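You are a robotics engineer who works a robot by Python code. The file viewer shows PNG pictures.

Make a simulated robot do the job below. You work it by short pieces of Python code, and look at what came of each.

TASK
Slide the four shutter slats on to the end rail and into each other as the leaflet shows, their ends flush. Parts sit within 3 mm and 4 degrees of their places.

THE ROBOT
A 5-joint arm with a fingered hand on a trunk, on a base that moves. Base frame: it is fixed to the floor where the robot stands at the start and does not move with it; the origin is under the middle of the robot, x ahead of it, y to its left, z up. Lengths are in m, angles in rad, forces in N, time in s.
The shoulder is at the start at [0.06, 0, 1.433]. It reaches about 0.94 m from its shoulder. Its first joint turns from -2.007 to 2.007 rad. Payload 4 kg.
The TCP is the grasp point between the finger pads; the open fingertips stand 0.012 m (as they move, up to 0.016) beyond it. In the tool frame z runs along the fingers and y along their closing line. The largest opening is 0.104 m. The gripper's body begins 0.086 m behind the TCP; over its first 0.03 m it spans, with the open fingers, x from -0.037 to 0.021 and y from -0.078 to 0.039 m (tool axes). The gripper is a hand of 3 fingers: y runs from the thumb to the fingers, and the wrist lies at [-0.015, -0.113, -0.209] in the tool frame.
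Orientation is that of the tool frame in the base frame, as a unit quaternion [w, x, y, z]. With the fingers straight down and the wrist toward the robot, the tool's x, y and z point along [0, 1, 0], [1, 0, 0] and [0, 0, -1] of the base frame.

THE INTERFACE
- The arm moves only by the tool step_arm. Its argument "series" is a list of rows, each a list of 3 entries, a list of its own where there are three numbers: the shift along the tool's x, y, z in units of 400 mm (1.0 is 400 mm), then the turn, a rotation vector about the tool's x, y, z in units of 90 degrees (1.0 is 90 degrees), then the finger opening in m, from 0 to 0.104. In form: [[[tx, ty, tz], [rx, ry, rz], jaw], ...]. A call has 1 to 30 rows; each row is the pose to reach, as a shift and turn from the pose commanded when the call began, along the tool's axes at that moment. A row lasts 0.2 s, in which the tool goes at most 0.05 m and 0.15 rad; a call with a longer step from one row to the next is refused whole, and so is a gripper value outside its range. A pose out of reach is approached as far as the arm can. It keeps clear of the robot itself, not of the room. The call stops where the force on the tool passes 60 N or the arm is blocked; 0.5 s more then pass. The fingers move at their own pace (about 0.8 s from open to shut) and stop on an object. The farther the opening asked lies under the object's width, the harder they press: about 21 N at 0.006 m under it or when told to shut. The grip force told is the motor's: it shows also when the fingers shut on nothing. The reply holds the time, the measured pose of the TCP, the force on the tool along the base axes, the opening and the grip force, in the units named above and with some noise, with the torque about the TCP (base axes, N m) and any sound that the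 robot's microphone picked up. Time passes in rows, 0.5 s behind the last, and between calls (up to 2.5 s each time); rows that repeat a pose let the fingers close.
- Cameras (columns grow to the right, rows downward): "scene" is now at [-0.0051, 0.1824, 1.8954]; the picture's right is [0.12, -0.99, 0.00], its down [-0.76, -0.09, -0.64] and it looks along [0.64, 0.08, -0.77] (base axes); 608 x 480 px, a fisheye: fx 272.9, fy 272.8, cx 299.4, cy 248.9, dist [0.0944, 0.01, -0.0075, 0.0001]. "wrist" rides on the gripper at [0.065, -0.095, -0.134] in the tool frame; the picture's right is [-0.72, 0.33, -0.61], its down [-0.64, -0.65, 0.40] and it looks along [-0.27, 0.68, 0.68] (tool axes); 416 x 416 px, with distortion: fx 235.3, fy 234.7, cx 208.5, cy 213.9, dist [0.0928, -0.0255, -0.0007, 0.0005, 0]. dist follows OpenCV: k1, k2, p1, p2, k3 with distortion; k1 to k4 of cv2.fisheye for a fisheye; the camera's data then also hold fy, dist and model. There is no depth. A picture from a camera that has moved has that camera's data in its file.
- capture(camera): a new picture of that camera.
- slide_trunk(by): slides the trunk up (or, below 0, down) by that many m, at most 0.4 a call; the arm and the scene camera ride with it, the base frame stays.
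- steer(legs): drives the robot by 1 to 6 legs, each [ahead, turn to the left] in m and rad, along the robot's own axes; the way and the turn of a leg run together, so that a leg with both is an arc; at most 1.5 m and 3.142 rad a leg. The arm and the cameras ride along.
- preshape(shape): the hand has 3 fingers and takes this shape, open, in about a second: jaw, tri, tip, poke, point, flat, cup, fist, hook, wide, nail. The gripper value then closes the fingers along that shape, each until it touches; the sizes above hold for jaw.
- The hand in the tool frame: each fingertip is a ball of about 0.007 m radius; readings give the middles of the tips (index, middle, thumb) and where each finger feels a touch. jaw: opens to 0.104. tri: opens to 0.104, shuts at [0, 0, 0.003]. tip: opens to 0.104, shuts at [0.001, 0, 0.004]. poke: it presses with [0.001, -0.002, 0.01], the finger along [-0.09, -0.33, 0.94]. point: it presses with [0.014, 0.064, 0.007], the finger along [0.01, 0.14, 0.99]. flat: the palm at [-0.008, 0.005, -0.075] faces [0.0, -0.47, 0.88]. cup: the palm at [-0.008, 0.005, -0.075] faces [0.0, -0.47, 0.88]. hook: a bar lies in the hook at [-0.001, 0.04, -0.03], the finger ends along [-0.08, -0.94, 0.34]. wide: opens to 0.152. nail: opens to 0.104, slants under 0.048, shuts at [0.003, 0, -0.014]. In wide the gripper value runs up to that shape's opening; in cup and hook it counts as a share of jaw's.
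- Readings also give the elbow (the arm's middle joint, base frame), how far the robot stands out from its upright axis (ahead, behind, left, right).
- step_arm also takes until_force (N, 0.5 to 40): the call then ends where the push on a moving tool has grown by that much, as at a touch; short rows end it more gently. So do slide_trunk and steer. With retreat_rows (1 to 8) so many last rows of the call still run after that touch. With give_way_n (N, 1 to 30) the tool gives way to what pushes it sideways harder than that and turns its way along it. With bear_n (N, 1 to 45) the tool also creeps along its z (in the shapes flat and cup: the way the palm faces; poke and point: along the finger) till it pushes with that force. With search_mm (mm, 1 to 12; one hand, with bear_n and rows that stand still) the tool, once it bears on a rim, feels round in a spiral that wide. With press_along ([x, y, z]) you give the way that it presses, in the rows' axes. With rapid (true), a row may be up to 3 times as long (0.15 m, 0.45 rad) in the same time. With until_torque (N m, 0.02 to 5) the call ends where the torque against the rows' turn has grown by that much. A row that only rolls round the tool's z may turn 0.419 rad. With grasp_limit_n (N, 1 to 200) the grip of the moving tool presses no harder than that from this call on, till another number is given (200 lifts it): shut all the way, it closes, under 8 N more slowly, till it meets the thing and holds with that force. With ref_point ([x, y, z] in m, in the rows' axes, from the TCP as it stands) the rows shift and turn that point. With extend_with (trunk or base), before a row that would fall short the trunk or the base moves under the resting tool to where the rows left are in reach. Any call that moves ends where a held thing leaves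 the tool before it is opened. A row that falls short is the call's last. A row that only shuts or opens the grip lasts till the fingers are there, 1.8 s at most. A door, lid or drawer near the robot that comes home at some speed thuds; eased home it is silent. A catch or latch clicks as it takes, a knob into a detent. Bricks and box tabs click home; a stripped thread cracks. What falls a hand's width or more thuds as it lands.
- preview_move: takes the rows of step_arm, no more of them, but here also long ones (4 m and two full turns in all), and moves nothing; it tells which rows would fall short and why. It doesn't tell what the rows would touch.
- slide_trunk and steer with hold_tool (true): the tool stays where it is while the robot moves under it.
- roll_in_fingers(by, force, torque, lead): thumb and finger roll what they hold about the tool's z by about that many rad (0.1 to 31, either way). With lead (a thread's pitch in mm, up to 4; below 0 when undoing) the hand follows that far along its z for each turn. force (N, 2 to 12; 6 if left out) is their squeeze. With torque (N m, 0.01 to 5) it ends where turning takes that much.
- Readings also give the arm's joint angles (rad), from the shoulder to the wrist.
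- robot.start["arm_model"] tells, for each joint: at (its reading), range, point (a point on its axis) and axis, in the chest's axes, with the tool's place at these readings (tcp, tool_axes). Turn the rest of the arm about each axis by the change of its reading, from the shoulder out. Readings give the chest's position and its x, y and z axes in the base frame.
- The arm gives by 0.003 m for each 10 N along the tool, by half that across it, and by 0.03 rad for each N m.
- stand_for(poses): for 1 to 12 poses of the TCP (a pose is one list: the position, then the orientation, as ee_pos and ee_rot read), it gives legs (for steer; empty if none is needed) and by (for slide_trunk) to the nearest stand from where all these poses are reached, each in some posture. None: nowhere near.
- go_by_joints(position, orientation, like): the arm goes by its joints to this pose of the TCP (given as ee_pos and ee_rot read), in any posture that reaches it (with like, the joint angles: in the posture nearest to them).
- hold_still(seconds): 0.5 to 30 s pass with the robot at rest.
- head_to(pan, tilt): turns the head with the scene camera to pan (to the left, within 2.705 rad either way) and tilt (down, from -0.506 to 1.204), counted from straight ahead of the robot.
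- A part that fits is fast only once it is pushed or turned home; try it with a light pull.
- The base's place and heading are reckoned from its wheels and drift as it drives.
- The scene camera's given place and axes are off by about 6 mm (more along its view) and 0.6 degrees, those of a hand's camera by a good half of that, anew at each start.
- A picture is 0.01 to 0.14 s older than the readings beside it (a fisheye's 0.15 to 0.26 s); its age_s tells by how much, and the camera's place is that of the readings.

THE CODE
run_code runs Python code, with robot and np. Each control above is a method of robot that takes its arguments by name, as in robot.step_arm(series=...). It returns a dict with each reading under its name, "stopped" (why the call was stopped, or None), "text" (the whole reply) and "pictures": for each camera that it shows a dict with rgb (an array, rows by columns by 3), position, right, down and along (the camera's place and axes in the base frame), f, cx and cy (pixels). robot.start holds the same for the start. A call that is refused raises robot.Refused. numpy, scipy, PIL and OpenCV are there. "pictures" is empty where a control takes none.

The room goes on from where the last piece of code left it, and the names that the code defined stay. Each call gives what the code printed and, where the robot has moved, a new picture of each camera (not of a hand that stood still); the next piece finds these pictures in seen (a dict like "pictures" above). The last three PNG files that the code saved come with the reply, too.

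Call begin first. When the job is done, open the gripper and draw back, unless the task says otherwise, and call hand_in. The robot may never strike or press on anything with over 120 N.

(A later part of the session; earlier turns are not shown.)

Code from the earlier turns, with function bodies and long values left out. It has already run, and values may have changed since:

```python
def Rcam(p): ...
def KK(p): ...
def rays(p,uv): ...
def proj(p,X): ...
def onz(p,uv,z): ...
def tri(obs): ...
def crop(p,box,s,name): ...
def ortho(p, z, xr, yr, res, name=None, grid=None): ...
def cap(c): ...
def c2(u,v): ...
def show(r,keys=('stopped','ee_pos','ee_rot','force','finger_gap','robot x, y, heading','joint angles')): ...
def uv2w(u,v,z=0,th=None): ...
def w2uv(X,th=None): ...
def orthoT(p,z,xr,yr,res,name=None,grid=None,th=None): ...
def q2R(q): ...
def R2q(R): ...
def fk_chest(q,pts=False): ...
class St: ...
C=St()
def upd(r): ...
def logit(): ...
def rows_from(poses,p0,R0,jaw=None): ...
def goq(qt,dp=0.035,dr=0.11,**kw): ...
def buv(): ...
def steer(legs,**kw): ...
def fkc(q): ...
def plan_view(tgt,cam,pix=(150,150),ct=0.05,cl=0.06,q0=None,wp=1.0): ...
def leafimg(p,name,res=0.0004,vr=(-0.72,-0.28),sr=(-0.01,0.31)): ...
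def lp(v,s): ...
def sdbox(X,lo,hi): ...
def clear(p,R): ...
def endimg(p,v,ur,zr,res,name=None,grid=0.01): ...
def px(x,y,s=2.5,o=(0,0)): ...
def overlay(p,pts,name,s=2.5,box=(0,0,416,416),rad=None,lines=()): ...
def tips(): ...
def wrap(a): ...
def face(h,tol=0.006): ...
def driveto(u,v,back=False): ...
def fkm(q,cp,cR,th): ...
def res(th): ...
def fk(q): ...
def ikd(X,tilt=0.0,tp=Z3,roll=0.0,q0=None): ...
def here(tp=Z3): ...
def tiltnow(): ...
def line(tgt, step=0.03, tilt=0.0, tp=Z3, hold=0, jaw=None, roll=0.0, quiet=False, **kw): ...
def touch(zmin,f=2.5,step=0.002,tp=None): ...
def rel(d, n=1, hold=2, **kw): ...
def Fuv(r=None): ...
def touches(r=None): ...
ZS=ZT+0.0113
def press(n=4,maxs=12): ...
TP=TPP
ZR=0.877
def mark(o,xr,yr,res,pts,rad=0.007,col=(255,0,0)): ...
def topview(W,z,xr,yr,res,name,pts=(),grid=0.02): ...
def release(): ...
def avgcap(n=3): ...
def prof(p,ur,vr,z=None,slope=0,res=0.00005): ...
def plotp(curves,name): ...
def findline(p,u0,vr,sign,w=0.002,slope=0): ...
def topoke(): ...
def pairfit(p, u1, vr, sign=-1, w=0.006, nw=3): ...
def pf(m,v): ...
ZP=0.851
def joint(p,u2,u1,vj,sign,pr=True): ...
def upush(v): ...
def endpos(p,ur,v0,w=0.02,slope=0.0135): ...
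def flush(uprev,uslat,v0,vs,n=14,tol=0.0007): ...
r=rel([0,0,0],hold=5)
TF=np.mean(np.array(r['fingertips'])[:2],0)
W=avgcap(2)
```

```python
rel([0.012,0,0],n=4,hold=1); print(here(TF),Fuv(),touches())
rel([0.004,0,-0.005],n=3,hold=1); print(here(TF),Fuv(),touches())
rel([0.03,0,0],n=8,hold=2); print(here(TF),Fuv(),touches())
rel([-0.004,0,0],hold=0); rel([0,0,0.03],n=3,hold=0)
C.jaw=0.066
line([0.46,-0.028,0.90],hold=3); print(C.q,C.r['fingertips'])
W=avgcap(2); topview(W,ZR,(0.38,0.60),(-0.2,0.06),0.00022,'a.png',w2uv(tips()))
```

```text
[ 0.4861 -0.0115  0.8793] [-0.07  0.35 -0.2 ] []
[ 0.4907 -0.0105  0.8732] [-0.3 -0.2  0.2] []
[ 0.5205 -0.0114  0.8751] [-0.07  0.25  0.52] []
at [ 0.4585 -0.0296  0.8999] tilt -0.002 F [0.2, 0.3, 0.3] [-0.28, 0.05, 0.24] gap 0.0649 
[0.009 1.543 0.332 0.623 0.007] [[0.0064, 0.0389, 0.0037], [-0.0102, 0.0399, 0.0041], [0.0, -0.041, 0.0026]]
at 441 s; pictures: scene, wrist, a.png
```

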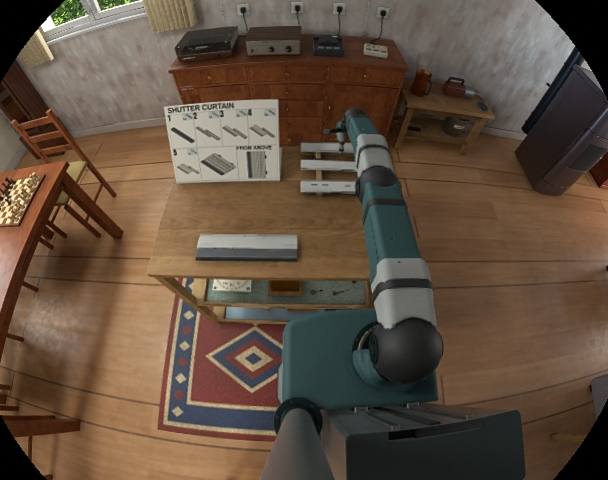

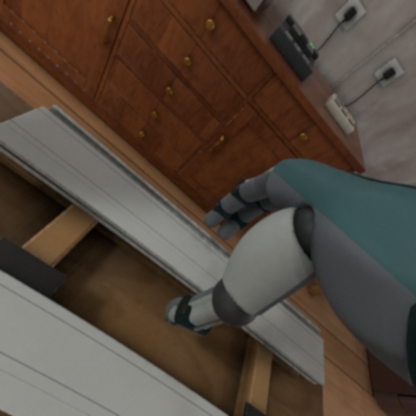

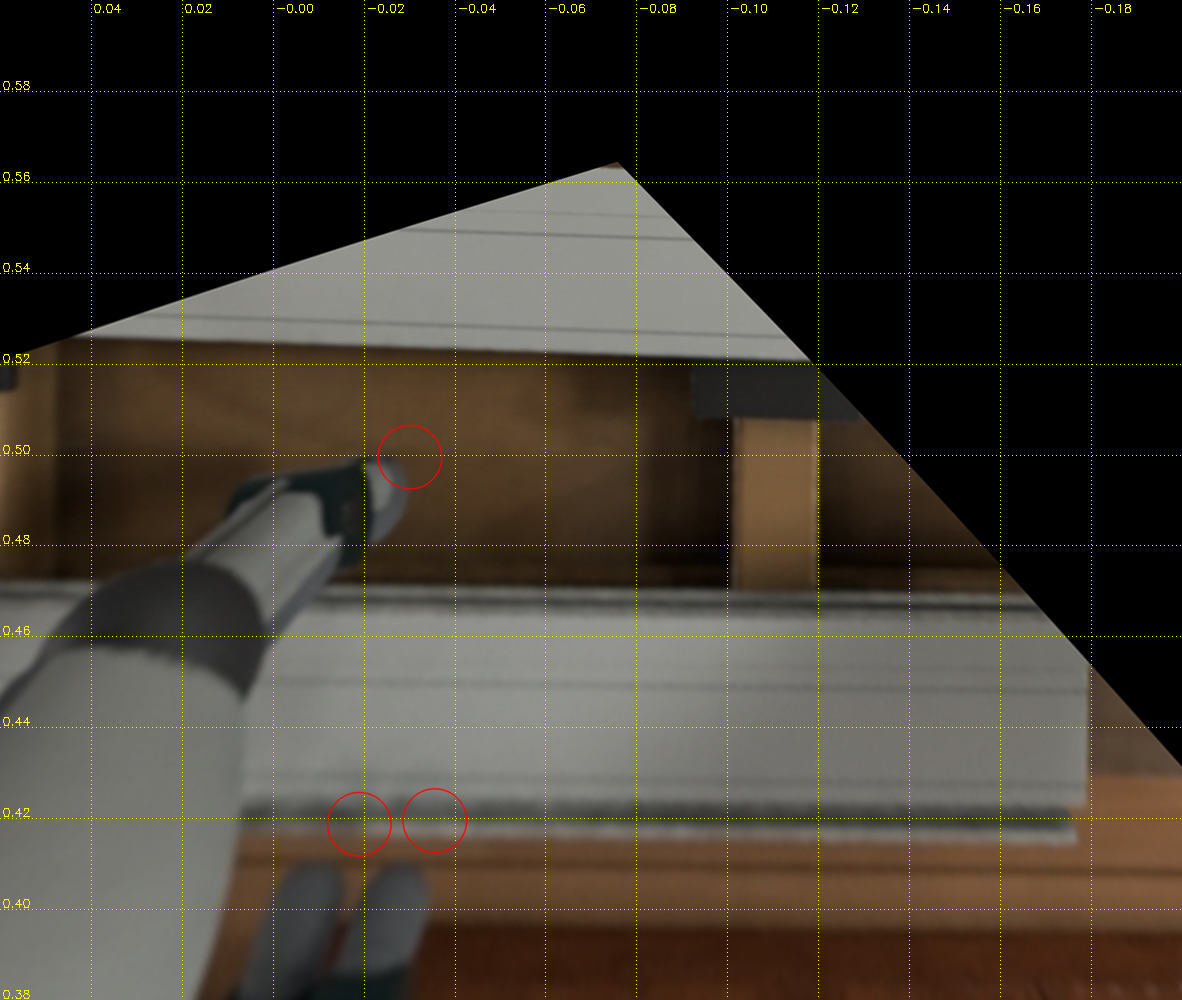

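```python
line([0.50,-0.028,0.91])
r=upd(robot.slide_trunk(by=-0.075,hold_tool=True)); print(r['stopped'],here(),C.cp)
C.jaw=0.094
line([0.457,-0.026,0.895],step=0.01,hold=3); print(C.q,w2uv(tips()))
W=avgcap(2); topview(W,ZR,(0.38,0.60),(-0.2,0.06),0.00022,'a.png',w2uv(tips()))
```

```text
at [ 0.4992 -0.0274  0.9099] tilt 0.001 F [0.3, -0.1, -0.1]  gap 0.0649 
None [ 0.5006 -0.0282  0.9116] [1.2352 0.473  1.135 ]
at [ 0.4563 -0.0247  0.8938] tilt 0.003 F [-0.2, -0.1, 0.3] [-0.2, 0.07, 0.1] gap 0.0948 
[ 0.014  1.372  0.48   0.641 -0.002] [[ 0.4025 -0.0299  0.8906]
 [ 0.4022 -0.0128  0.89  ]
 [ 0.5111 -0.0239  0.891 ]]
at 445 s; pictures: scene, wrist, a.png
```

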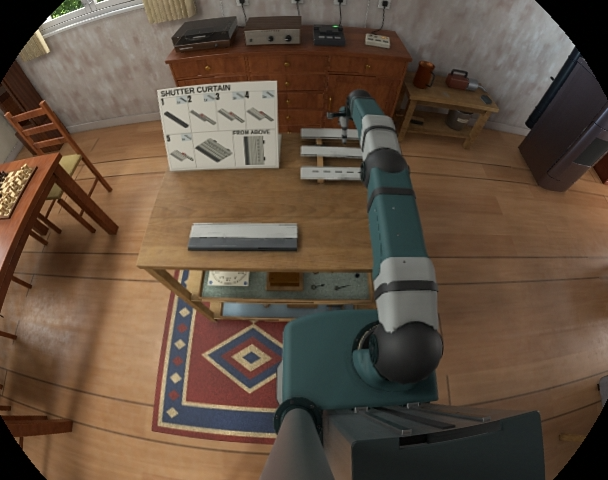

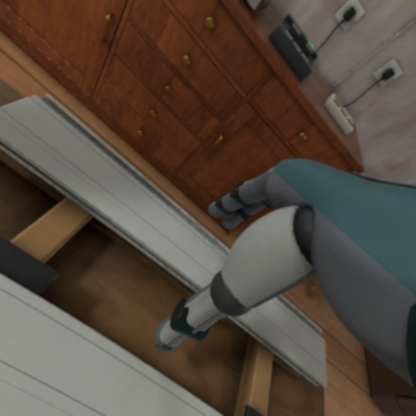

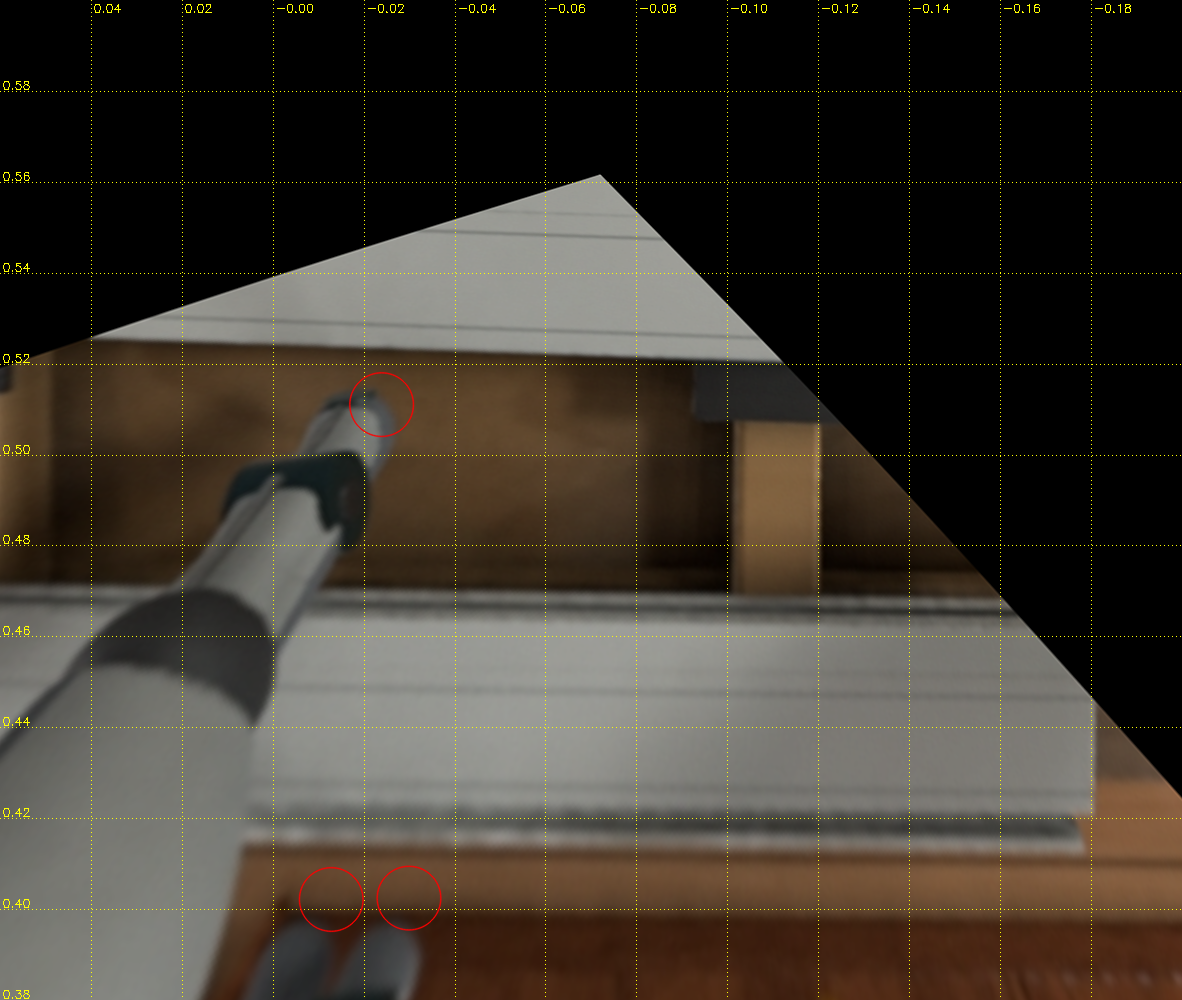

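```python
def descend(z,fmax=5):
    h=here(); 
    if h[2]>z+0.008: line([h[0],h[1],z+0.006],step=0.003,hold=2,until_force=6); print(touches())
    for i in range(8):
        d=here()[2]-z
        if d<0.0006 or Fuv()[2]>fmax: break
        rel([0,0,-min(0.002,d)],hold=2)
    print('down',here(),Fuv(),touches())
def grip(js,wmin):
    for j in js:
        C.jaw=j; r=rel([0,0,0],hold=1,grasp_limit_n=12)
    r=rel([0,0,0],hold=3); print('grip',here(),r['finger_gap'],r['grasp_force'],touches(),Fuv())
    for i in range(3):
        r=rel([0,0,0.004],n=2,hold=2); print(here(),r['finger_gap'],r['grasp_force'],touches(),Fuv(),r['stopped'])
        if r['finger_gap']<wmin: return False
    return True
descend(0.8722)
ok=grip((0.086,0.078,0.07,0.062,0.054,0.04),0.044); print(ok)
W=cap('wrist'); topview(W,here()[2]+0.004,(0.38,0.60),(-0.2,0.06),0.00022,'a.png',w2uv(tips()))
```

```text
at [ 0.4554 -0.0251  0.8794] tilt 0.003 F [-0.5, -0.5, 0.1] [0.38, 0.14, -0.29] gap 0.0948 
[]
down [ 0.4566 -0.0255  0.8724] [0.22 0.26 0.02] []
grip [ 0.457  -0.0252  0.8726] 0.0473 12.7 ['touch: [[0.0058, 0.0257, 0.0032], [-0.0103, 0.0254, 0.0054], [-0.0003, -0.0279, 0.0026]]'] [-0.35 -0.11  0.25]
[ 0.4563 -0.0249  0.8772] 0.0471 12.0 ['touch: [[0.0064, 0.0258, 0.0034], [-0.0109, 0.0259, 0.0039], [0.0005, -0.0278, 0.0031]]'] [-0.01 -0.09 -0.81] None
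[ 0.456  -0.0245  0.8809] 0.0471 12.2 ['touch: [[0.0058, 0.0263, 0.0041], [-0.0111, 0.0257, 0.0043], [-0.0003, -0.0277, 0.0029]]'] [ 0.43 -0.06 -0.68] None
[ 0.4565 -0.0255  0.8852] 0.047 12.3 ['touch: [[0.0055, 0.0255, 0.0036], [-0.0118, 0.0267, 0.0038], [0.0004, -0.0282, 0.003]]'] [-0.4  -0.33 -0.47] None
True
at 461 s; pictures: scene, wrist, a.png
```

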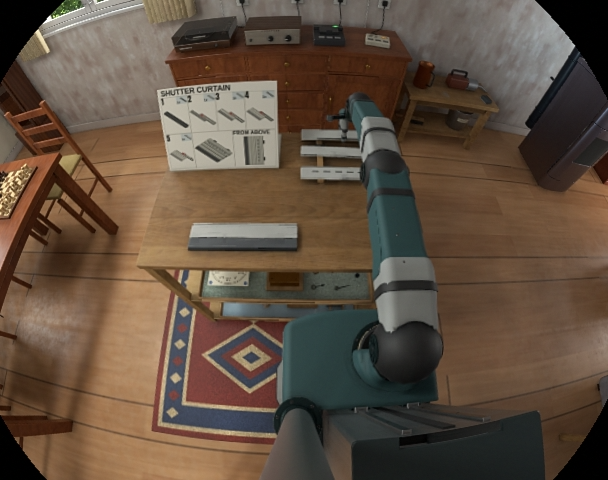

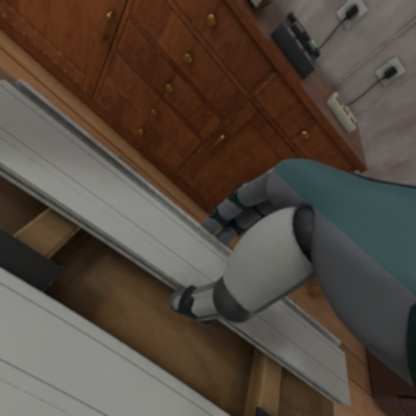

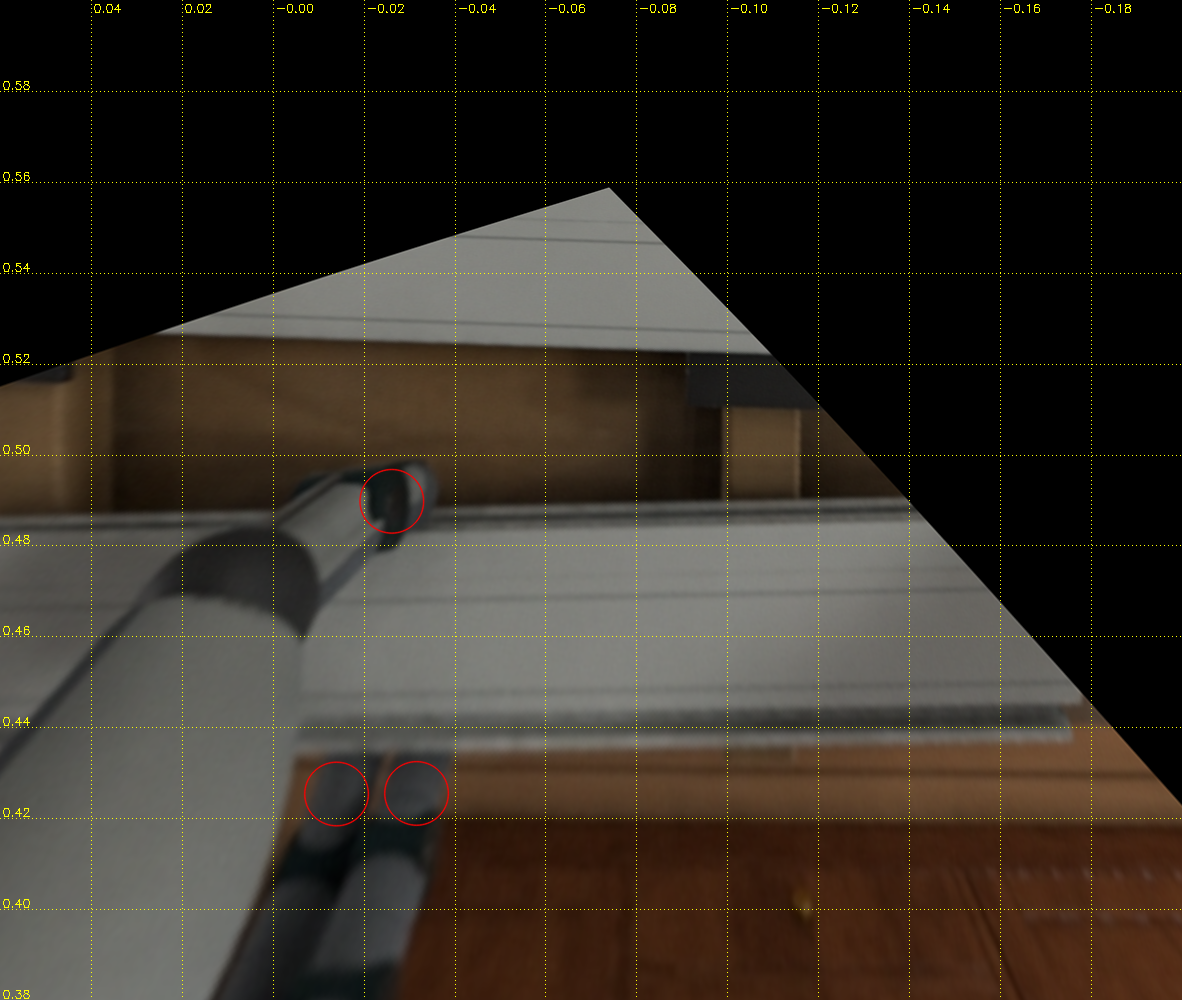

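```python
line([0.462,-0.025,0.918],step=0.008); print(touches())
line([0.60,-0.025,0.92],step=0.02); print(touches())
r=upd(robot.slide_trunk(by=0.2,hold_tool=True)); print(r['stopped'],here(),C.cp,touches())
line([0.77,-0.028,0.915],step=0.02); print(touches())
line([0.827,-0.030,0.866],step=0.012,roll=0.035,hold=2); print(touches())
def setdown():
    h=here(); line([h[0],h[1],0.857],step=0.004,roll=C.q[4],hold=2)
    for i in range(8):
        rel([0,0,-0.0012],hold=2)
        if Fuv()[2]>0.2 or here()[2]<0.8525: break
    print(here(),Fuv(),touches())
setdown()
W=avgcap(2); topview(W,ZS+0.001,(0.76,0.90),(-0.25,0.05),0.00025,'a.png',w2uv(tips())); print(pf(pairfit(W,0.839,(-0.15,-0.06)),-0.195))
```

```text
at [ 0.4615 -0.0256  0.9176] tilt -0.006 F [0.2, -0.3, -0.3]  gap 0.047 
['touch: [[0.0058, 0.0264, 0.0046], [-0.0104, 0.0257, 0.004], [-0.0005, -0.0275, 0.0031]]']
at [ 0.6001 -0.0246  0.9187] tilt 0.005 F [0.8, 0.1, -0.4]  gap 0.0474 
['touch: [[0.0061, 0.0261, 0.0029], [-0.0114, 0.0263, 0.0042], [0.0, -0.028, 0.0029]]']
None [ 0.6014 -0.0248  0.9175] [1.2347 0.4731 1.1482] ['touch: [[0.0056, 0.0257, 0.0028], [-0.0113, 0.0262, 0.0046], [-0.0002, -0.028, 0.0031]]']
at [ 0.7696 -0.0286  0.9157] tilt 0.003 F [-0.3, -0.5, -0.9]  gap 0.0473 
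['touch: [[0.0064, 0.0259, 0.0017], [-0.0102, 0.0259, 0.0038], [-0.0006, -0.0282, 0.0031]]']
at [ 0.827  -0.0296  0.8665] tilt -0.005 F [-0.3, -0.1, -1.0] [0.22, -0.08, -0.9] gap 0.0473 
['touch: [[0.0062, 0.0251, 0.0021], [-0.0107, 0.0255, 0.0044], [-0.0001, -0.0284, 0.0038]]']
at [ 0.8268 -0.0294  0.8566] tilt 0.004 F [0.0, -0.6, -0.3] [-0.39, -0.02, -0.71] gap 0.0473 
[ 0.8276 -0.029   0.8515] [-0.29 -0.24  0.58] ['touch: [[0.0065, 0.0254, 0.003], [-0.0116, 0.0261, 0.003], [-0.0008, -0.0296, 0.0042]]']
u 0.8348 slope 0.0054 sp 0.0222 q 3.9 res 0.0000
at 475 s; pictures: scene, wrist, a.png
```

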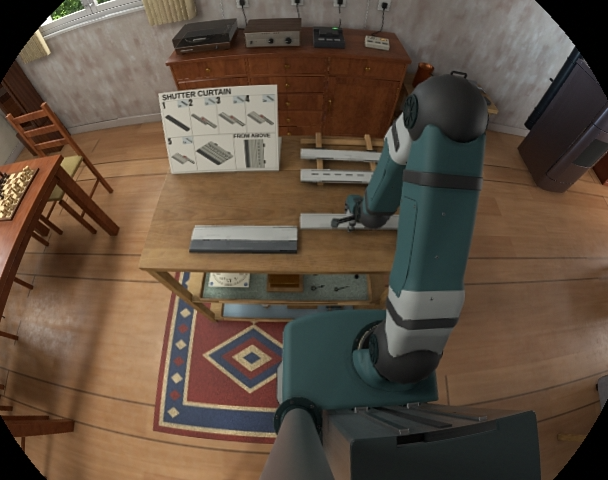

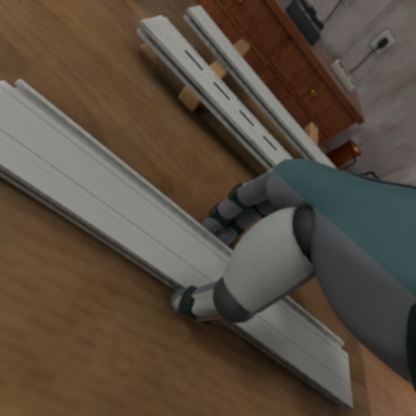

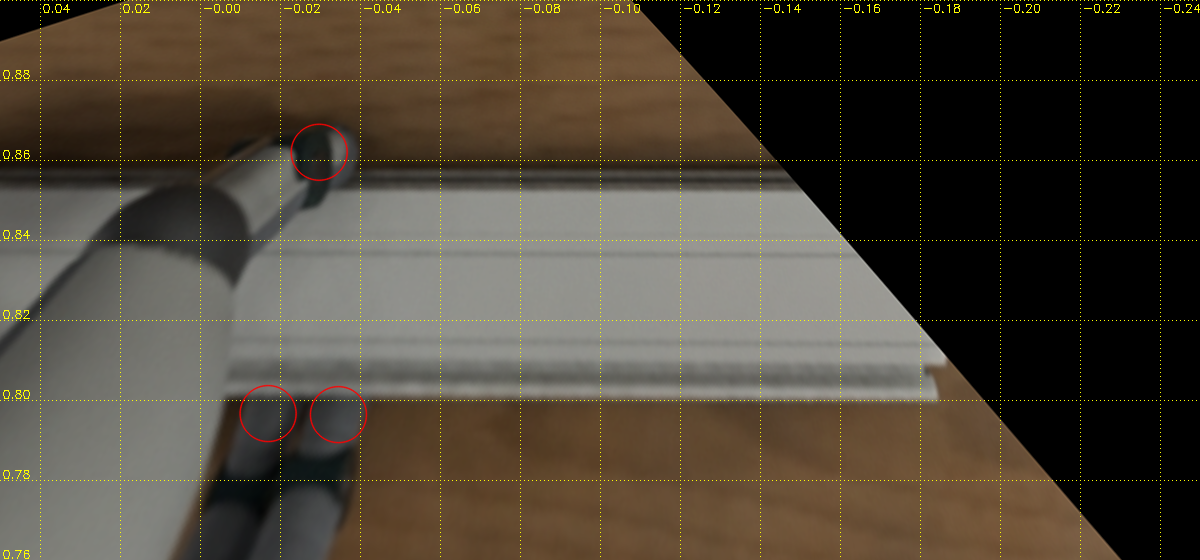

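```python
release()
print(C.cp,C.q)
r=upd(robot.slide_trunk(by=0.2)); print(r['text'][:200],C.cp)
line([0.81,-0.10,0.93]); topoke()
line([0.815,-0.155,0.88],tp=TP,hold=3)
W=avgcap(); topview(W,ZS,(0.78,0.91),(-0.29,-0.10),0.00015,'a.png')
e,u2,u1,m=joint(W,0.8615,0.8375,-0.196,-1); print(pf(pairfit(W,0.883,(-0.26,-0.205)),-0.196))
```

```text
[1.2342 0.4727 1.1498] [ 0.016  0.422  2.402 -0.333  0.023]
time_s: 483.3
ee_pos: [0.7796, 0.2796, 1.1087]
ee_rot: [0.007, 0.82, -0.573, 0.004]
force: [-0.1, -0.2, 0.6]
wrist_torque: [-0.01, 0.0, 0.0]
finger_gap: 0.0625
grasp_force: 0.1
shape: jaw
fingertips:  [1.2347 0.4724 1.3475]
at [ 0.8106 -0.0993  0.931 ] tilt -0.005 F [-0.2, 0.1, -0.7]  gap 0.0625 
[[0.0022, 0.0014, 0.0032], [-0.0093, -0.0043, -0.0476], [0.0062, -0.003, -0.0413]]
at [ 0.8137 -0.156   0.8804] tilt -0.001 F [0.3, 0.3, -1.0] [-0.39, -0.33, -0.2] gap 0.0002 
prev 0.8618 (q 6.0 6.0) u 0.8390 slope -0.0113 sp 0.0208 q 3.1 res 0.0000 ERR -0.37 mm
u 0.8831 slope 0.0314 sp 0.0205 q nan res 0.0001
at 496 s; pictures: scene, wrist, a.png
```

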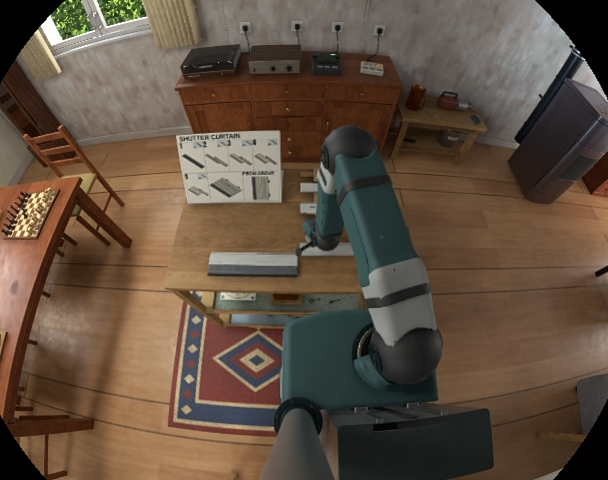

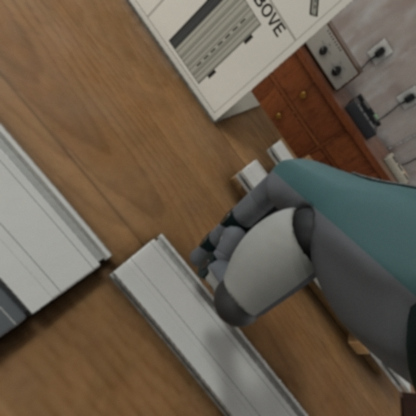

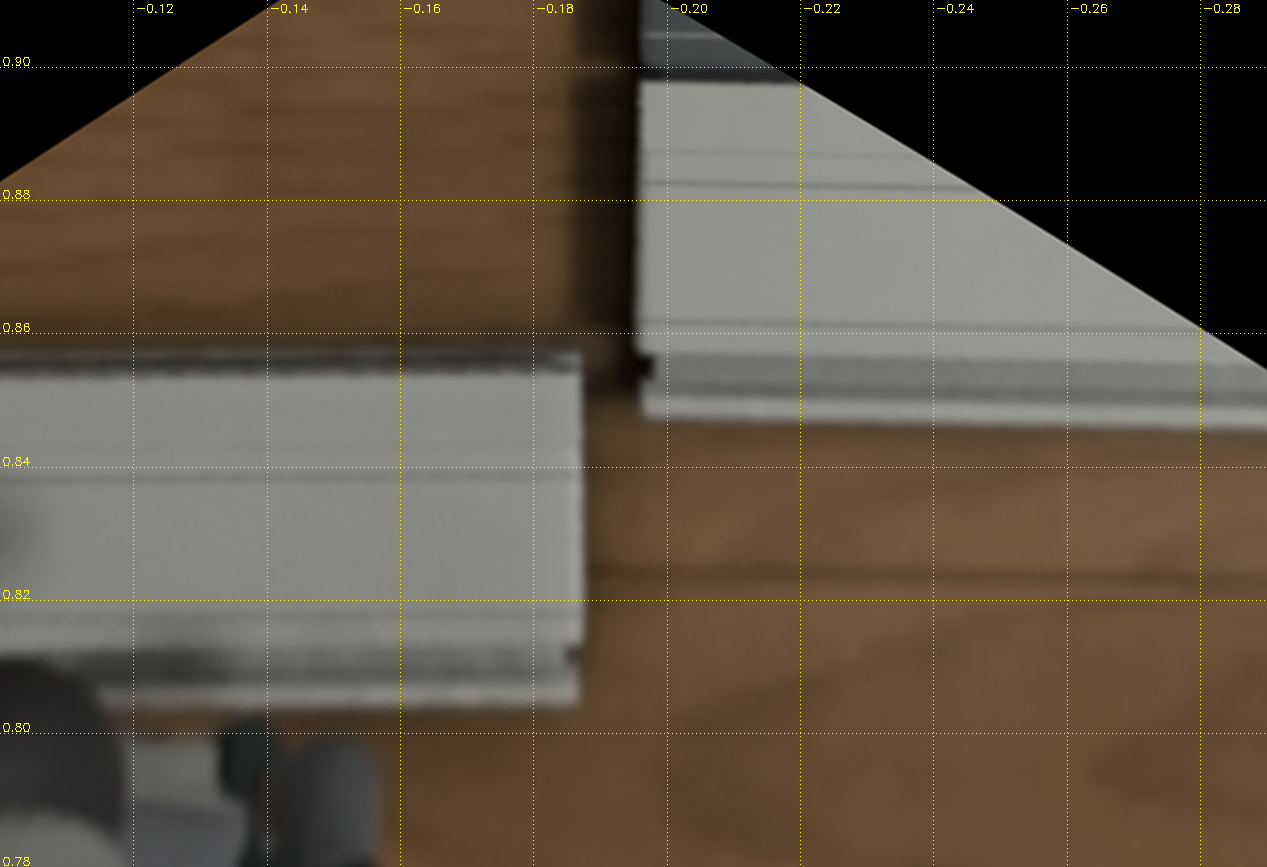

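```python
def lift(d=(0,0.006,0)):
    rel(list(d),hold=0); rel([0,0,0.03],n=1,hold=0)
def tailview(u1,vt):
    line([u1-0.012,vt+0.016,0.882],tp=TP,hold=2,quiet=True)
    W=avgcap(2); m=pairfit(W,u1,(vt-0.10,vt-0.03),w=0.007); u=m['f'](vt); ve,q=endpos(W,(u+0.002,u+0.012),vt,0.008,slope=m['slope']); print('tail',pf(m,vt),'end %.4f q %.0f'%(ve,q)); return m,ve
def engage(u1,vt,dist,sl):
    m,ve=tailview(u1,vt); ut=m['f'](ve)-0.006
    line([ut,ve+0.016,ZP],tp=TP,step=0.01,hold=1,quiet=True)
    line([ut,ve+0.008,ZP],tp=TP,step=0.003,hold=1,quiet=True)
    line([ut-sl*dist,ve+0.0065-dist,ZP],tp=TP,step=0.002,hold=2); print('  ',Fuv(),touches())
    lift(); return m,ve
m,ve=engage(0.835,0.153,0.021,-0.011)
line([0.815,-0.16,0.88],tp=TP,hold=3)
W=avgcap(); topview(W,ZS,(0.78,0.91),(-0.29,-0.10),0.00015,'a.png')
```

```text
tail u 0.8344 slope -0.0080 sp 0.0210 q 4.4 res 0.0000 end 0.1543 q 46
at [0.8304 0.1386 0.8508] tilt 0.001 F [-0.6, -0.2, 0.2] [0.11, 0.38, 0.22] gap 0.0002 
   [0.24 0.31 0.22] []
at [ 0.814  -0.1601  0.8796] tilt -0.000 F [0.1, -0.5, -0.7] [0.09, -0.13, 0.05] gap 0.0002
at 511 s; pictures: scene, wrist, a.png
```

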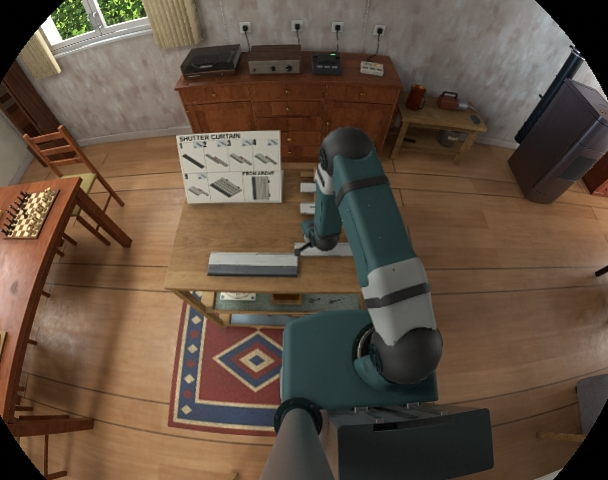

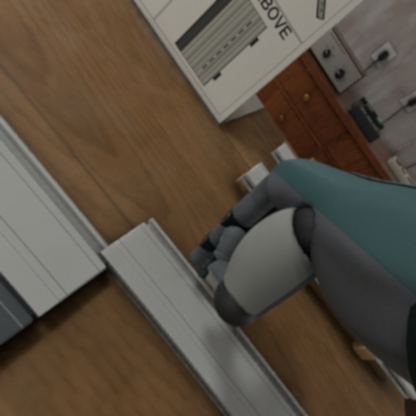

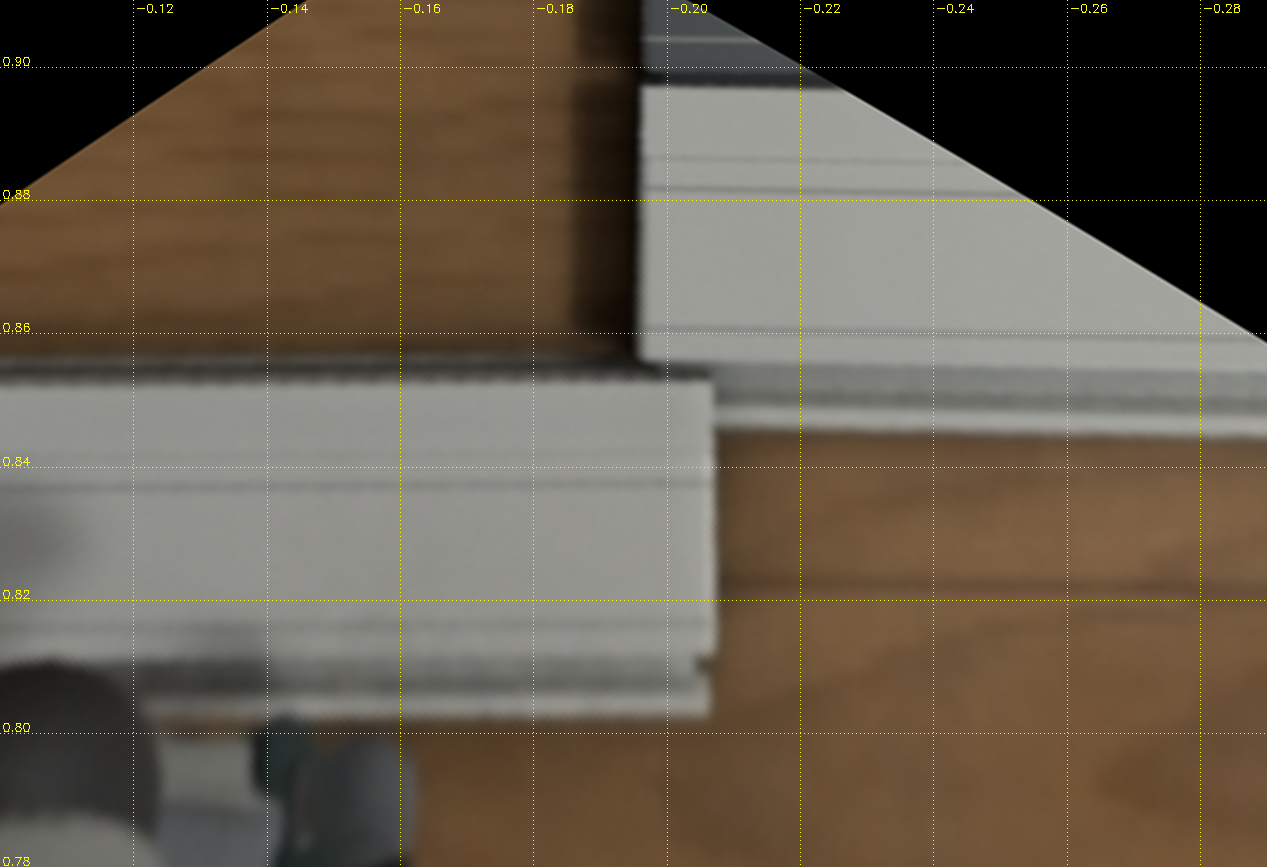

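```python
def sidetail(ucur,utgt,v):
    line([ucur-0.049,v,0.88],tp=TP,quiet=True); line([ucur-0.049,v,ZP],tp=TP,step=0.01,hold=1,quiet=True)
    line([utgt-0.0405,v,ZP],tp=TP,step=0.002,hold=3); print(touches())
    W=avgcap(2); m=pairfit(W,utgt,(v-0.075,v-0.01),w=0.007); print(pf(m,v)); lift((-0.006,0,0)); return m
m=sidetail(0.8347,0.8428,0.11)
def slide(uj,sl,ve,stops):
    f=lambda v:uj+sl*(v+0.196)-0.006
    line([f(ve),ve+0.016,0.882],tp=TP,quiet=True); line([f(ve),ve+0.016,ZP],tp=TP,step=0.01,hold=1,quiet=True)
    for vv in stops:
        r=line([f(vv),vv,ZP],tp=TP,step=0.005,hold=2,until_force=7); print('  ',Fuv(),touches())
        if r['stopped']: break
slide(0.8384,0.015,0.133,(0.08,0.0))
S=cap('scene'); orthoT(S,ZS,(0.70,1.05),(-0.75,0.25),0.001,'b.png',0.05)
W=avgcap(2); topview(W,ZS,(0.78,0.91),(-0.19,0.03),0.0002,'a.png',w2uv(tips())[:1])
```

```text
at [0.8026 0.1102 0.8505] tilt 0.000 F [0.1, 0.2, 0.5] [-0.01, 0.04, 0.04] gap 0.0002 
[]
u 0.8423 slope 0.0150 sp 0.0208 q 4.7 res 0.0000
at [0.8342 0.0805 0.8502] tilt -0.003 F [0.1, -0.1, 0.7] [-0.19, 0.39, -0.06] gap 0.0002 
   [-0.03  0.43 -0.06] []
at [ 0.835 -0.001  0.851] tilt -0.000 F [-0.1, 0.6, 0.4] [-0.13, 0.27, -0.08] gap 0.0002 
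   [-0.02  0.3  -0.08] []
at 530 s; pictures: scene, wrist, b.png, a.png
```

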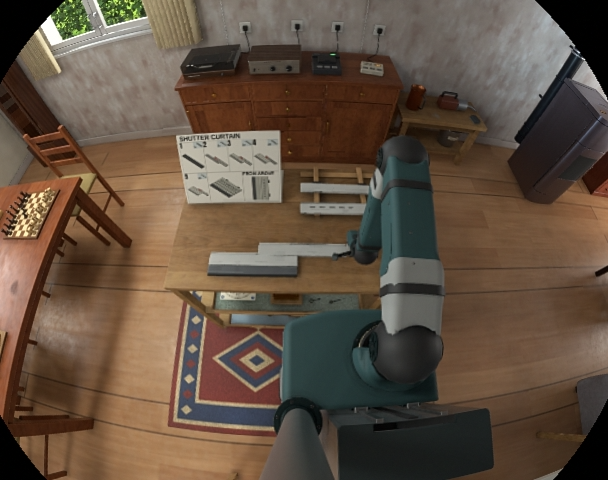

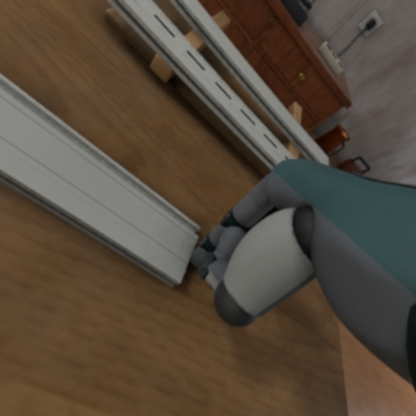

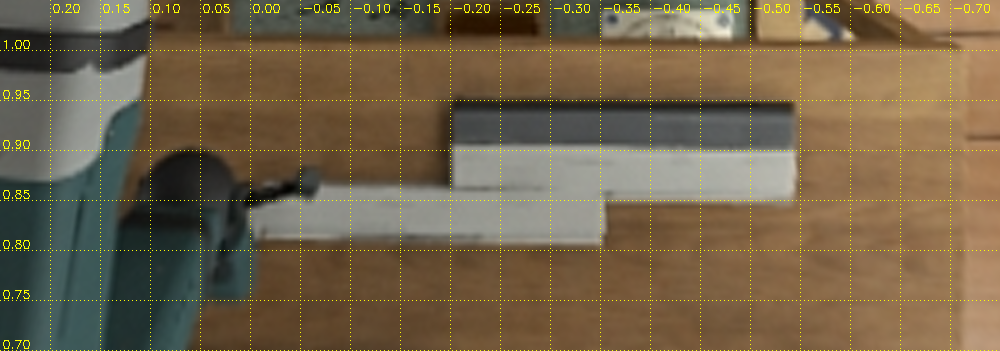

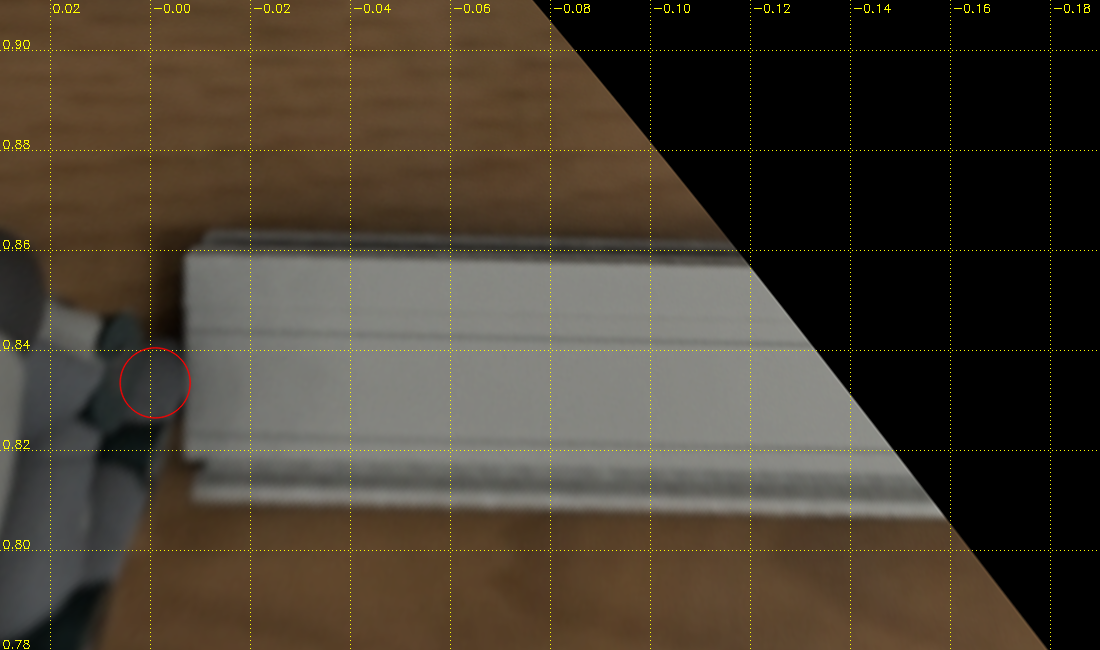

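```python
def slideon(uj,sl,stops):
    for vv in stops:
        r=line([uj+sl*(vv+0.196)-0.006,vv,ZP],tp=TP,step=0.005,hold=2,until_force=7); print('  ',Fuv(),touches())
        if r['stopped']: return False
    return True
if slideon(0.8384,0.015,(-0.09,-0.178)):
    W,a,b=flush((0.862,0.88),(0.843,0.852),-0.196,-0.186)
    lift((0,0.008,0))
    line([0.82,-0.19,0.90],tp=TP,hold=3)
    W=avgcap(); topview(W,ZS,(0.78,0.95),(-0.34,-0.14),0.00018,'a.png')
    print([endpos(W,ur,-0.196,0.008) for ur in ((0.908,0.92),(0.865,0.895),(0.82,0.85))])
    print([findline(W,u,(-0.22,-0.202),s,w=0.003) for u,s in ((0.905,1),(0.883,-1),(0.862,-1),(0.839,-1),(0.818,-1))])
```

```text
at [ 0.8345 -0.0893  0.8511] tilt 0.005 F [0.6, 0.3, -0.1] [-0.32, -0.23, 0.17] gap 0.0002 
   [-0.38 -0.09  0.17] []
at [ 0.8325 -0.1779  0.8505] tilt 0.003 F [-0.4, -0.1, -0.4] [-0.05, 0.11, 0.11] gap 0.0002 
   [-0.01  0.12  0.11] []
prev -0.1961 slat -0.1864 proud 9.38 mm q 66 60
prev -0.1954 slat -0.1891 proud 5.93 mm q 64 57
prev -0.1958 slat -0.1927 proud 2.78 mm q 62 57
prev -0.1947 slat -0.1930 proud 1.38 mm q 62 57
prev -0.1958 slat -0.1945 proud 1.03 mm q 60 57
prev -0.1958 slat -0.1946 proud 0.88 mm q 60 57
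prev -0.1967 slat -0.1962 proud 0.23 mm q 62 57
at [ 0.8209 -0.1887  0.9019] tilt 0.002 F [-1.2, -0.5, -0.3] [0.13, -0.19, 0.1] gap 0.0002 
[(np.float64(-0.19665000000000082), np.float32(32.71037)), (np.float64(-0.19615000000000088), np.float32(60.823208)), (np.float64(-0.19545000000000096), np.float32(50.690193))]
[(np.float64(0.9049499999999994), np.float32(10.785751)), (np.float64(0.8826999999999994), np.float32(6.017105)), (np.float64(0.8616999999999994), np.float32(4.973877)), (np.float64(0.8393999999999993), np.float32(3.955536)), (np.float64(0.8183999999999992), np.float32(2.993805))]
at 545 s; pictures: scene, wrist, a.png
```

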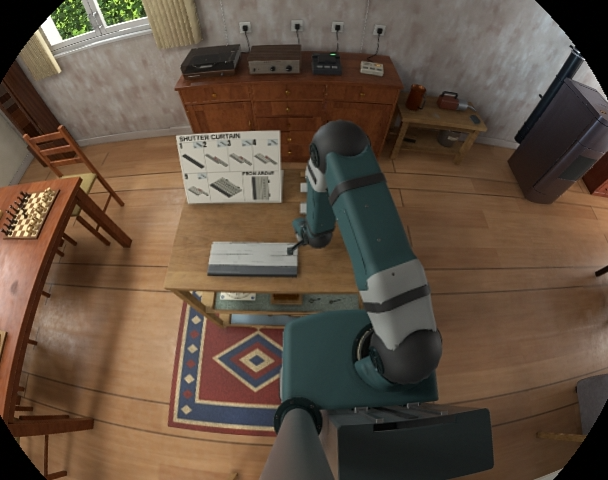

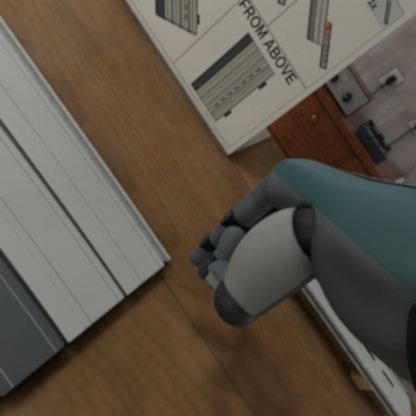

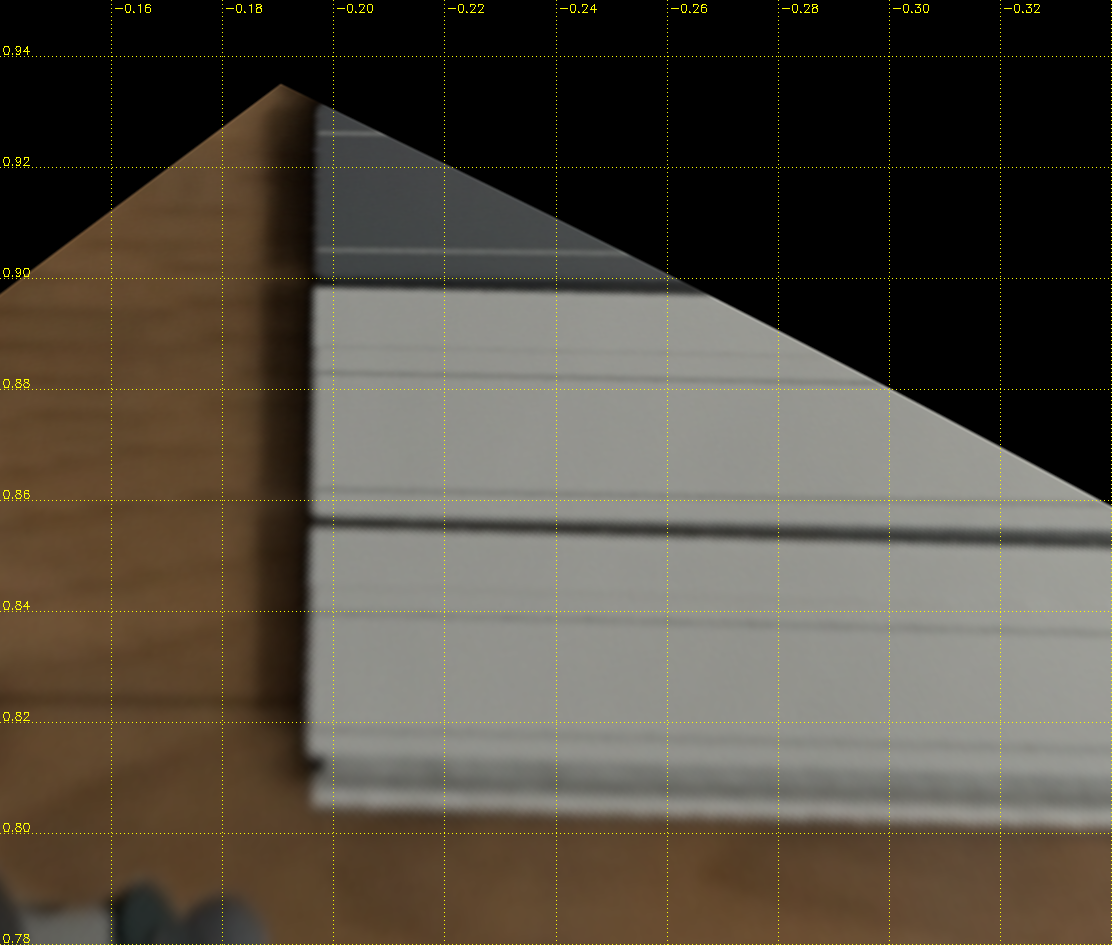

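```python
line([0.72,-0.06,0.94],tp=TP)
upd(robot.preshape(shape='jaw')); C.jaw=0.104; rel([0,0,0],hold=4)
C.jaw=0.068
line([0.649,-0.024,0.895],step=0.015,hold=4); print(C.r['fingertips'])
W=avgcap(2); topview(W,ZR,(0.54,0.74),(-0.2,0.06),0.00022,'a.png',w2uv(tips())); print(pf(pairfit(W,0.66,(-0.12,-0.05)),-0.024))
```

```text
at [ 0.7202 -0.0611  0.9391] tilt -0.008 F [-0.3, -0.2, 0.0]  gap 0.0002 
at [ 0.6479 -0.0222  0.8956] tilt 0.003 F [0.1, -0.4, -0.1] [-0.15, -0.05, -0.17] gap 0.0719 
[[0.0062, 0.0413, 0.0036], [-0.0109, 0.0408, 0.0041], [0.0003, -0.0419, 0.0035]]
u 0.6556 slope 0.0107 sp 0.0188 q 0.9 res 0.0000
at 551 s; pictures: scene, wrist, a.png
```

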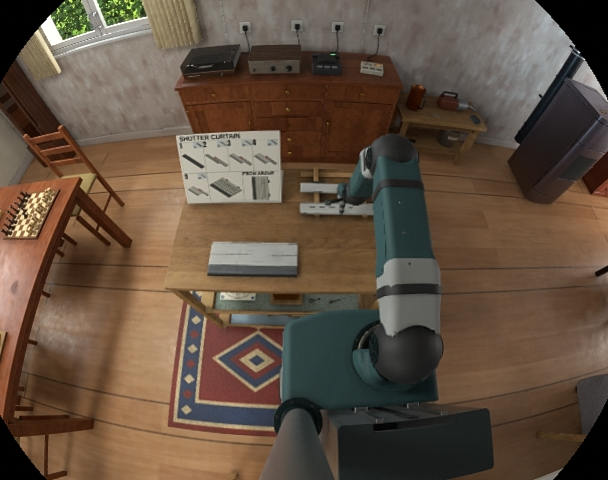

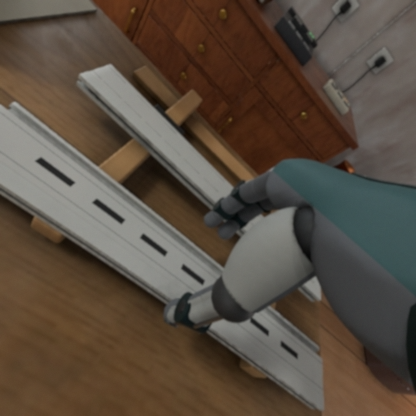

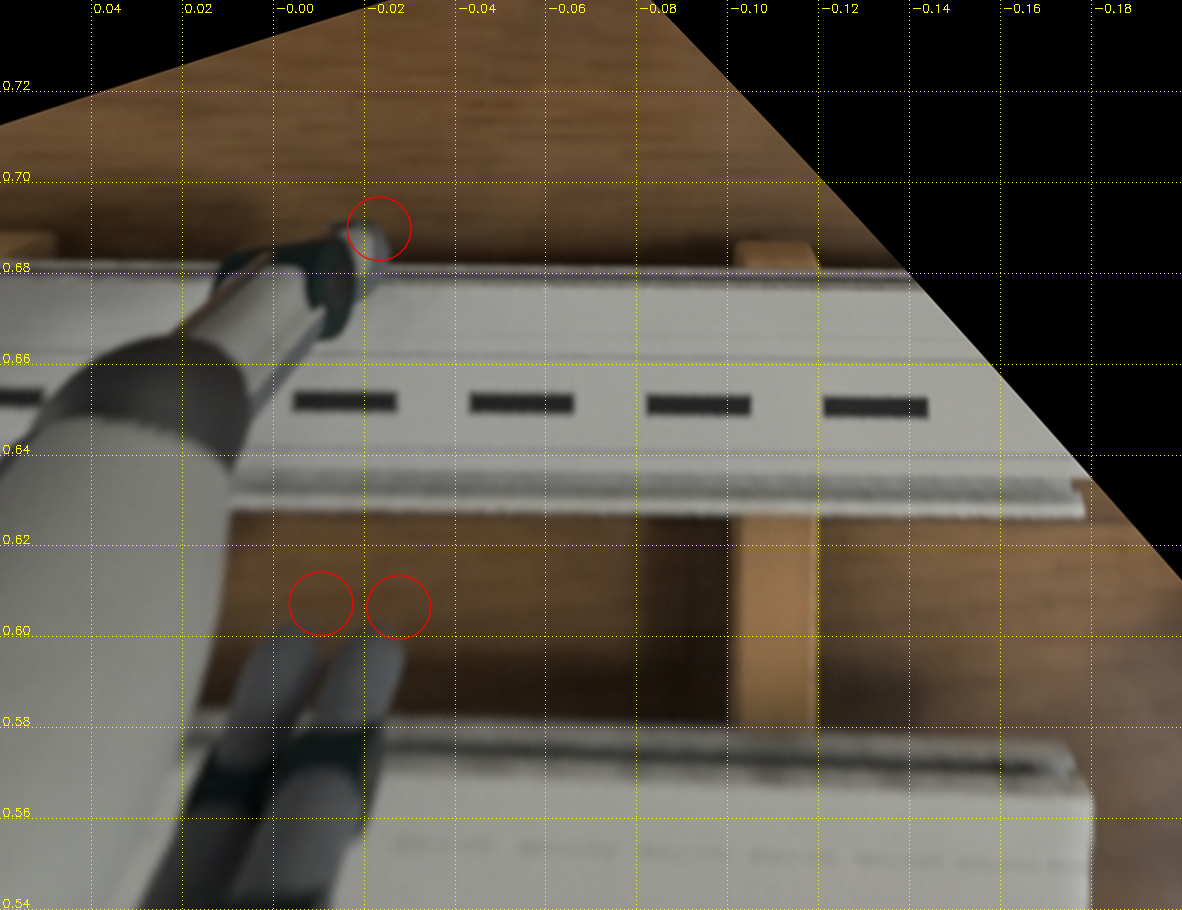

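```python
rel([0.003,-0.001,0],hold=1)
descend(0.8722)
ok=grip((0.062,0.054,0.04),0.044); print(ok)
W=avgcap(2); topview(W,here()[2]+0.004,(0.56,0.72),(-0.2,0.06),0.00022,'a.png',w2uv(tips()))
```

```text
at [ 0.6504 -0.0228  0.8773] tilt 0.005 F [0.6, 0.3, 0.0] [0.14, 0.06, 0.13] gap 0.0719 
[]
down [ 0.6501 -0.0244  0.8709] [-0.17 -0.09 -0.1 ] []
grip [ 0.65   -0.0243  0.8708] 0.0391 0.1 [] [-0.02  0.14  0.1 ]
[ 0.6516 -0.0224  0.8762] 0.0394 0.1 [] [-0.14  0.21 -0.41] None
False
at 563 s; pictures: scene, wrist, a.png
```

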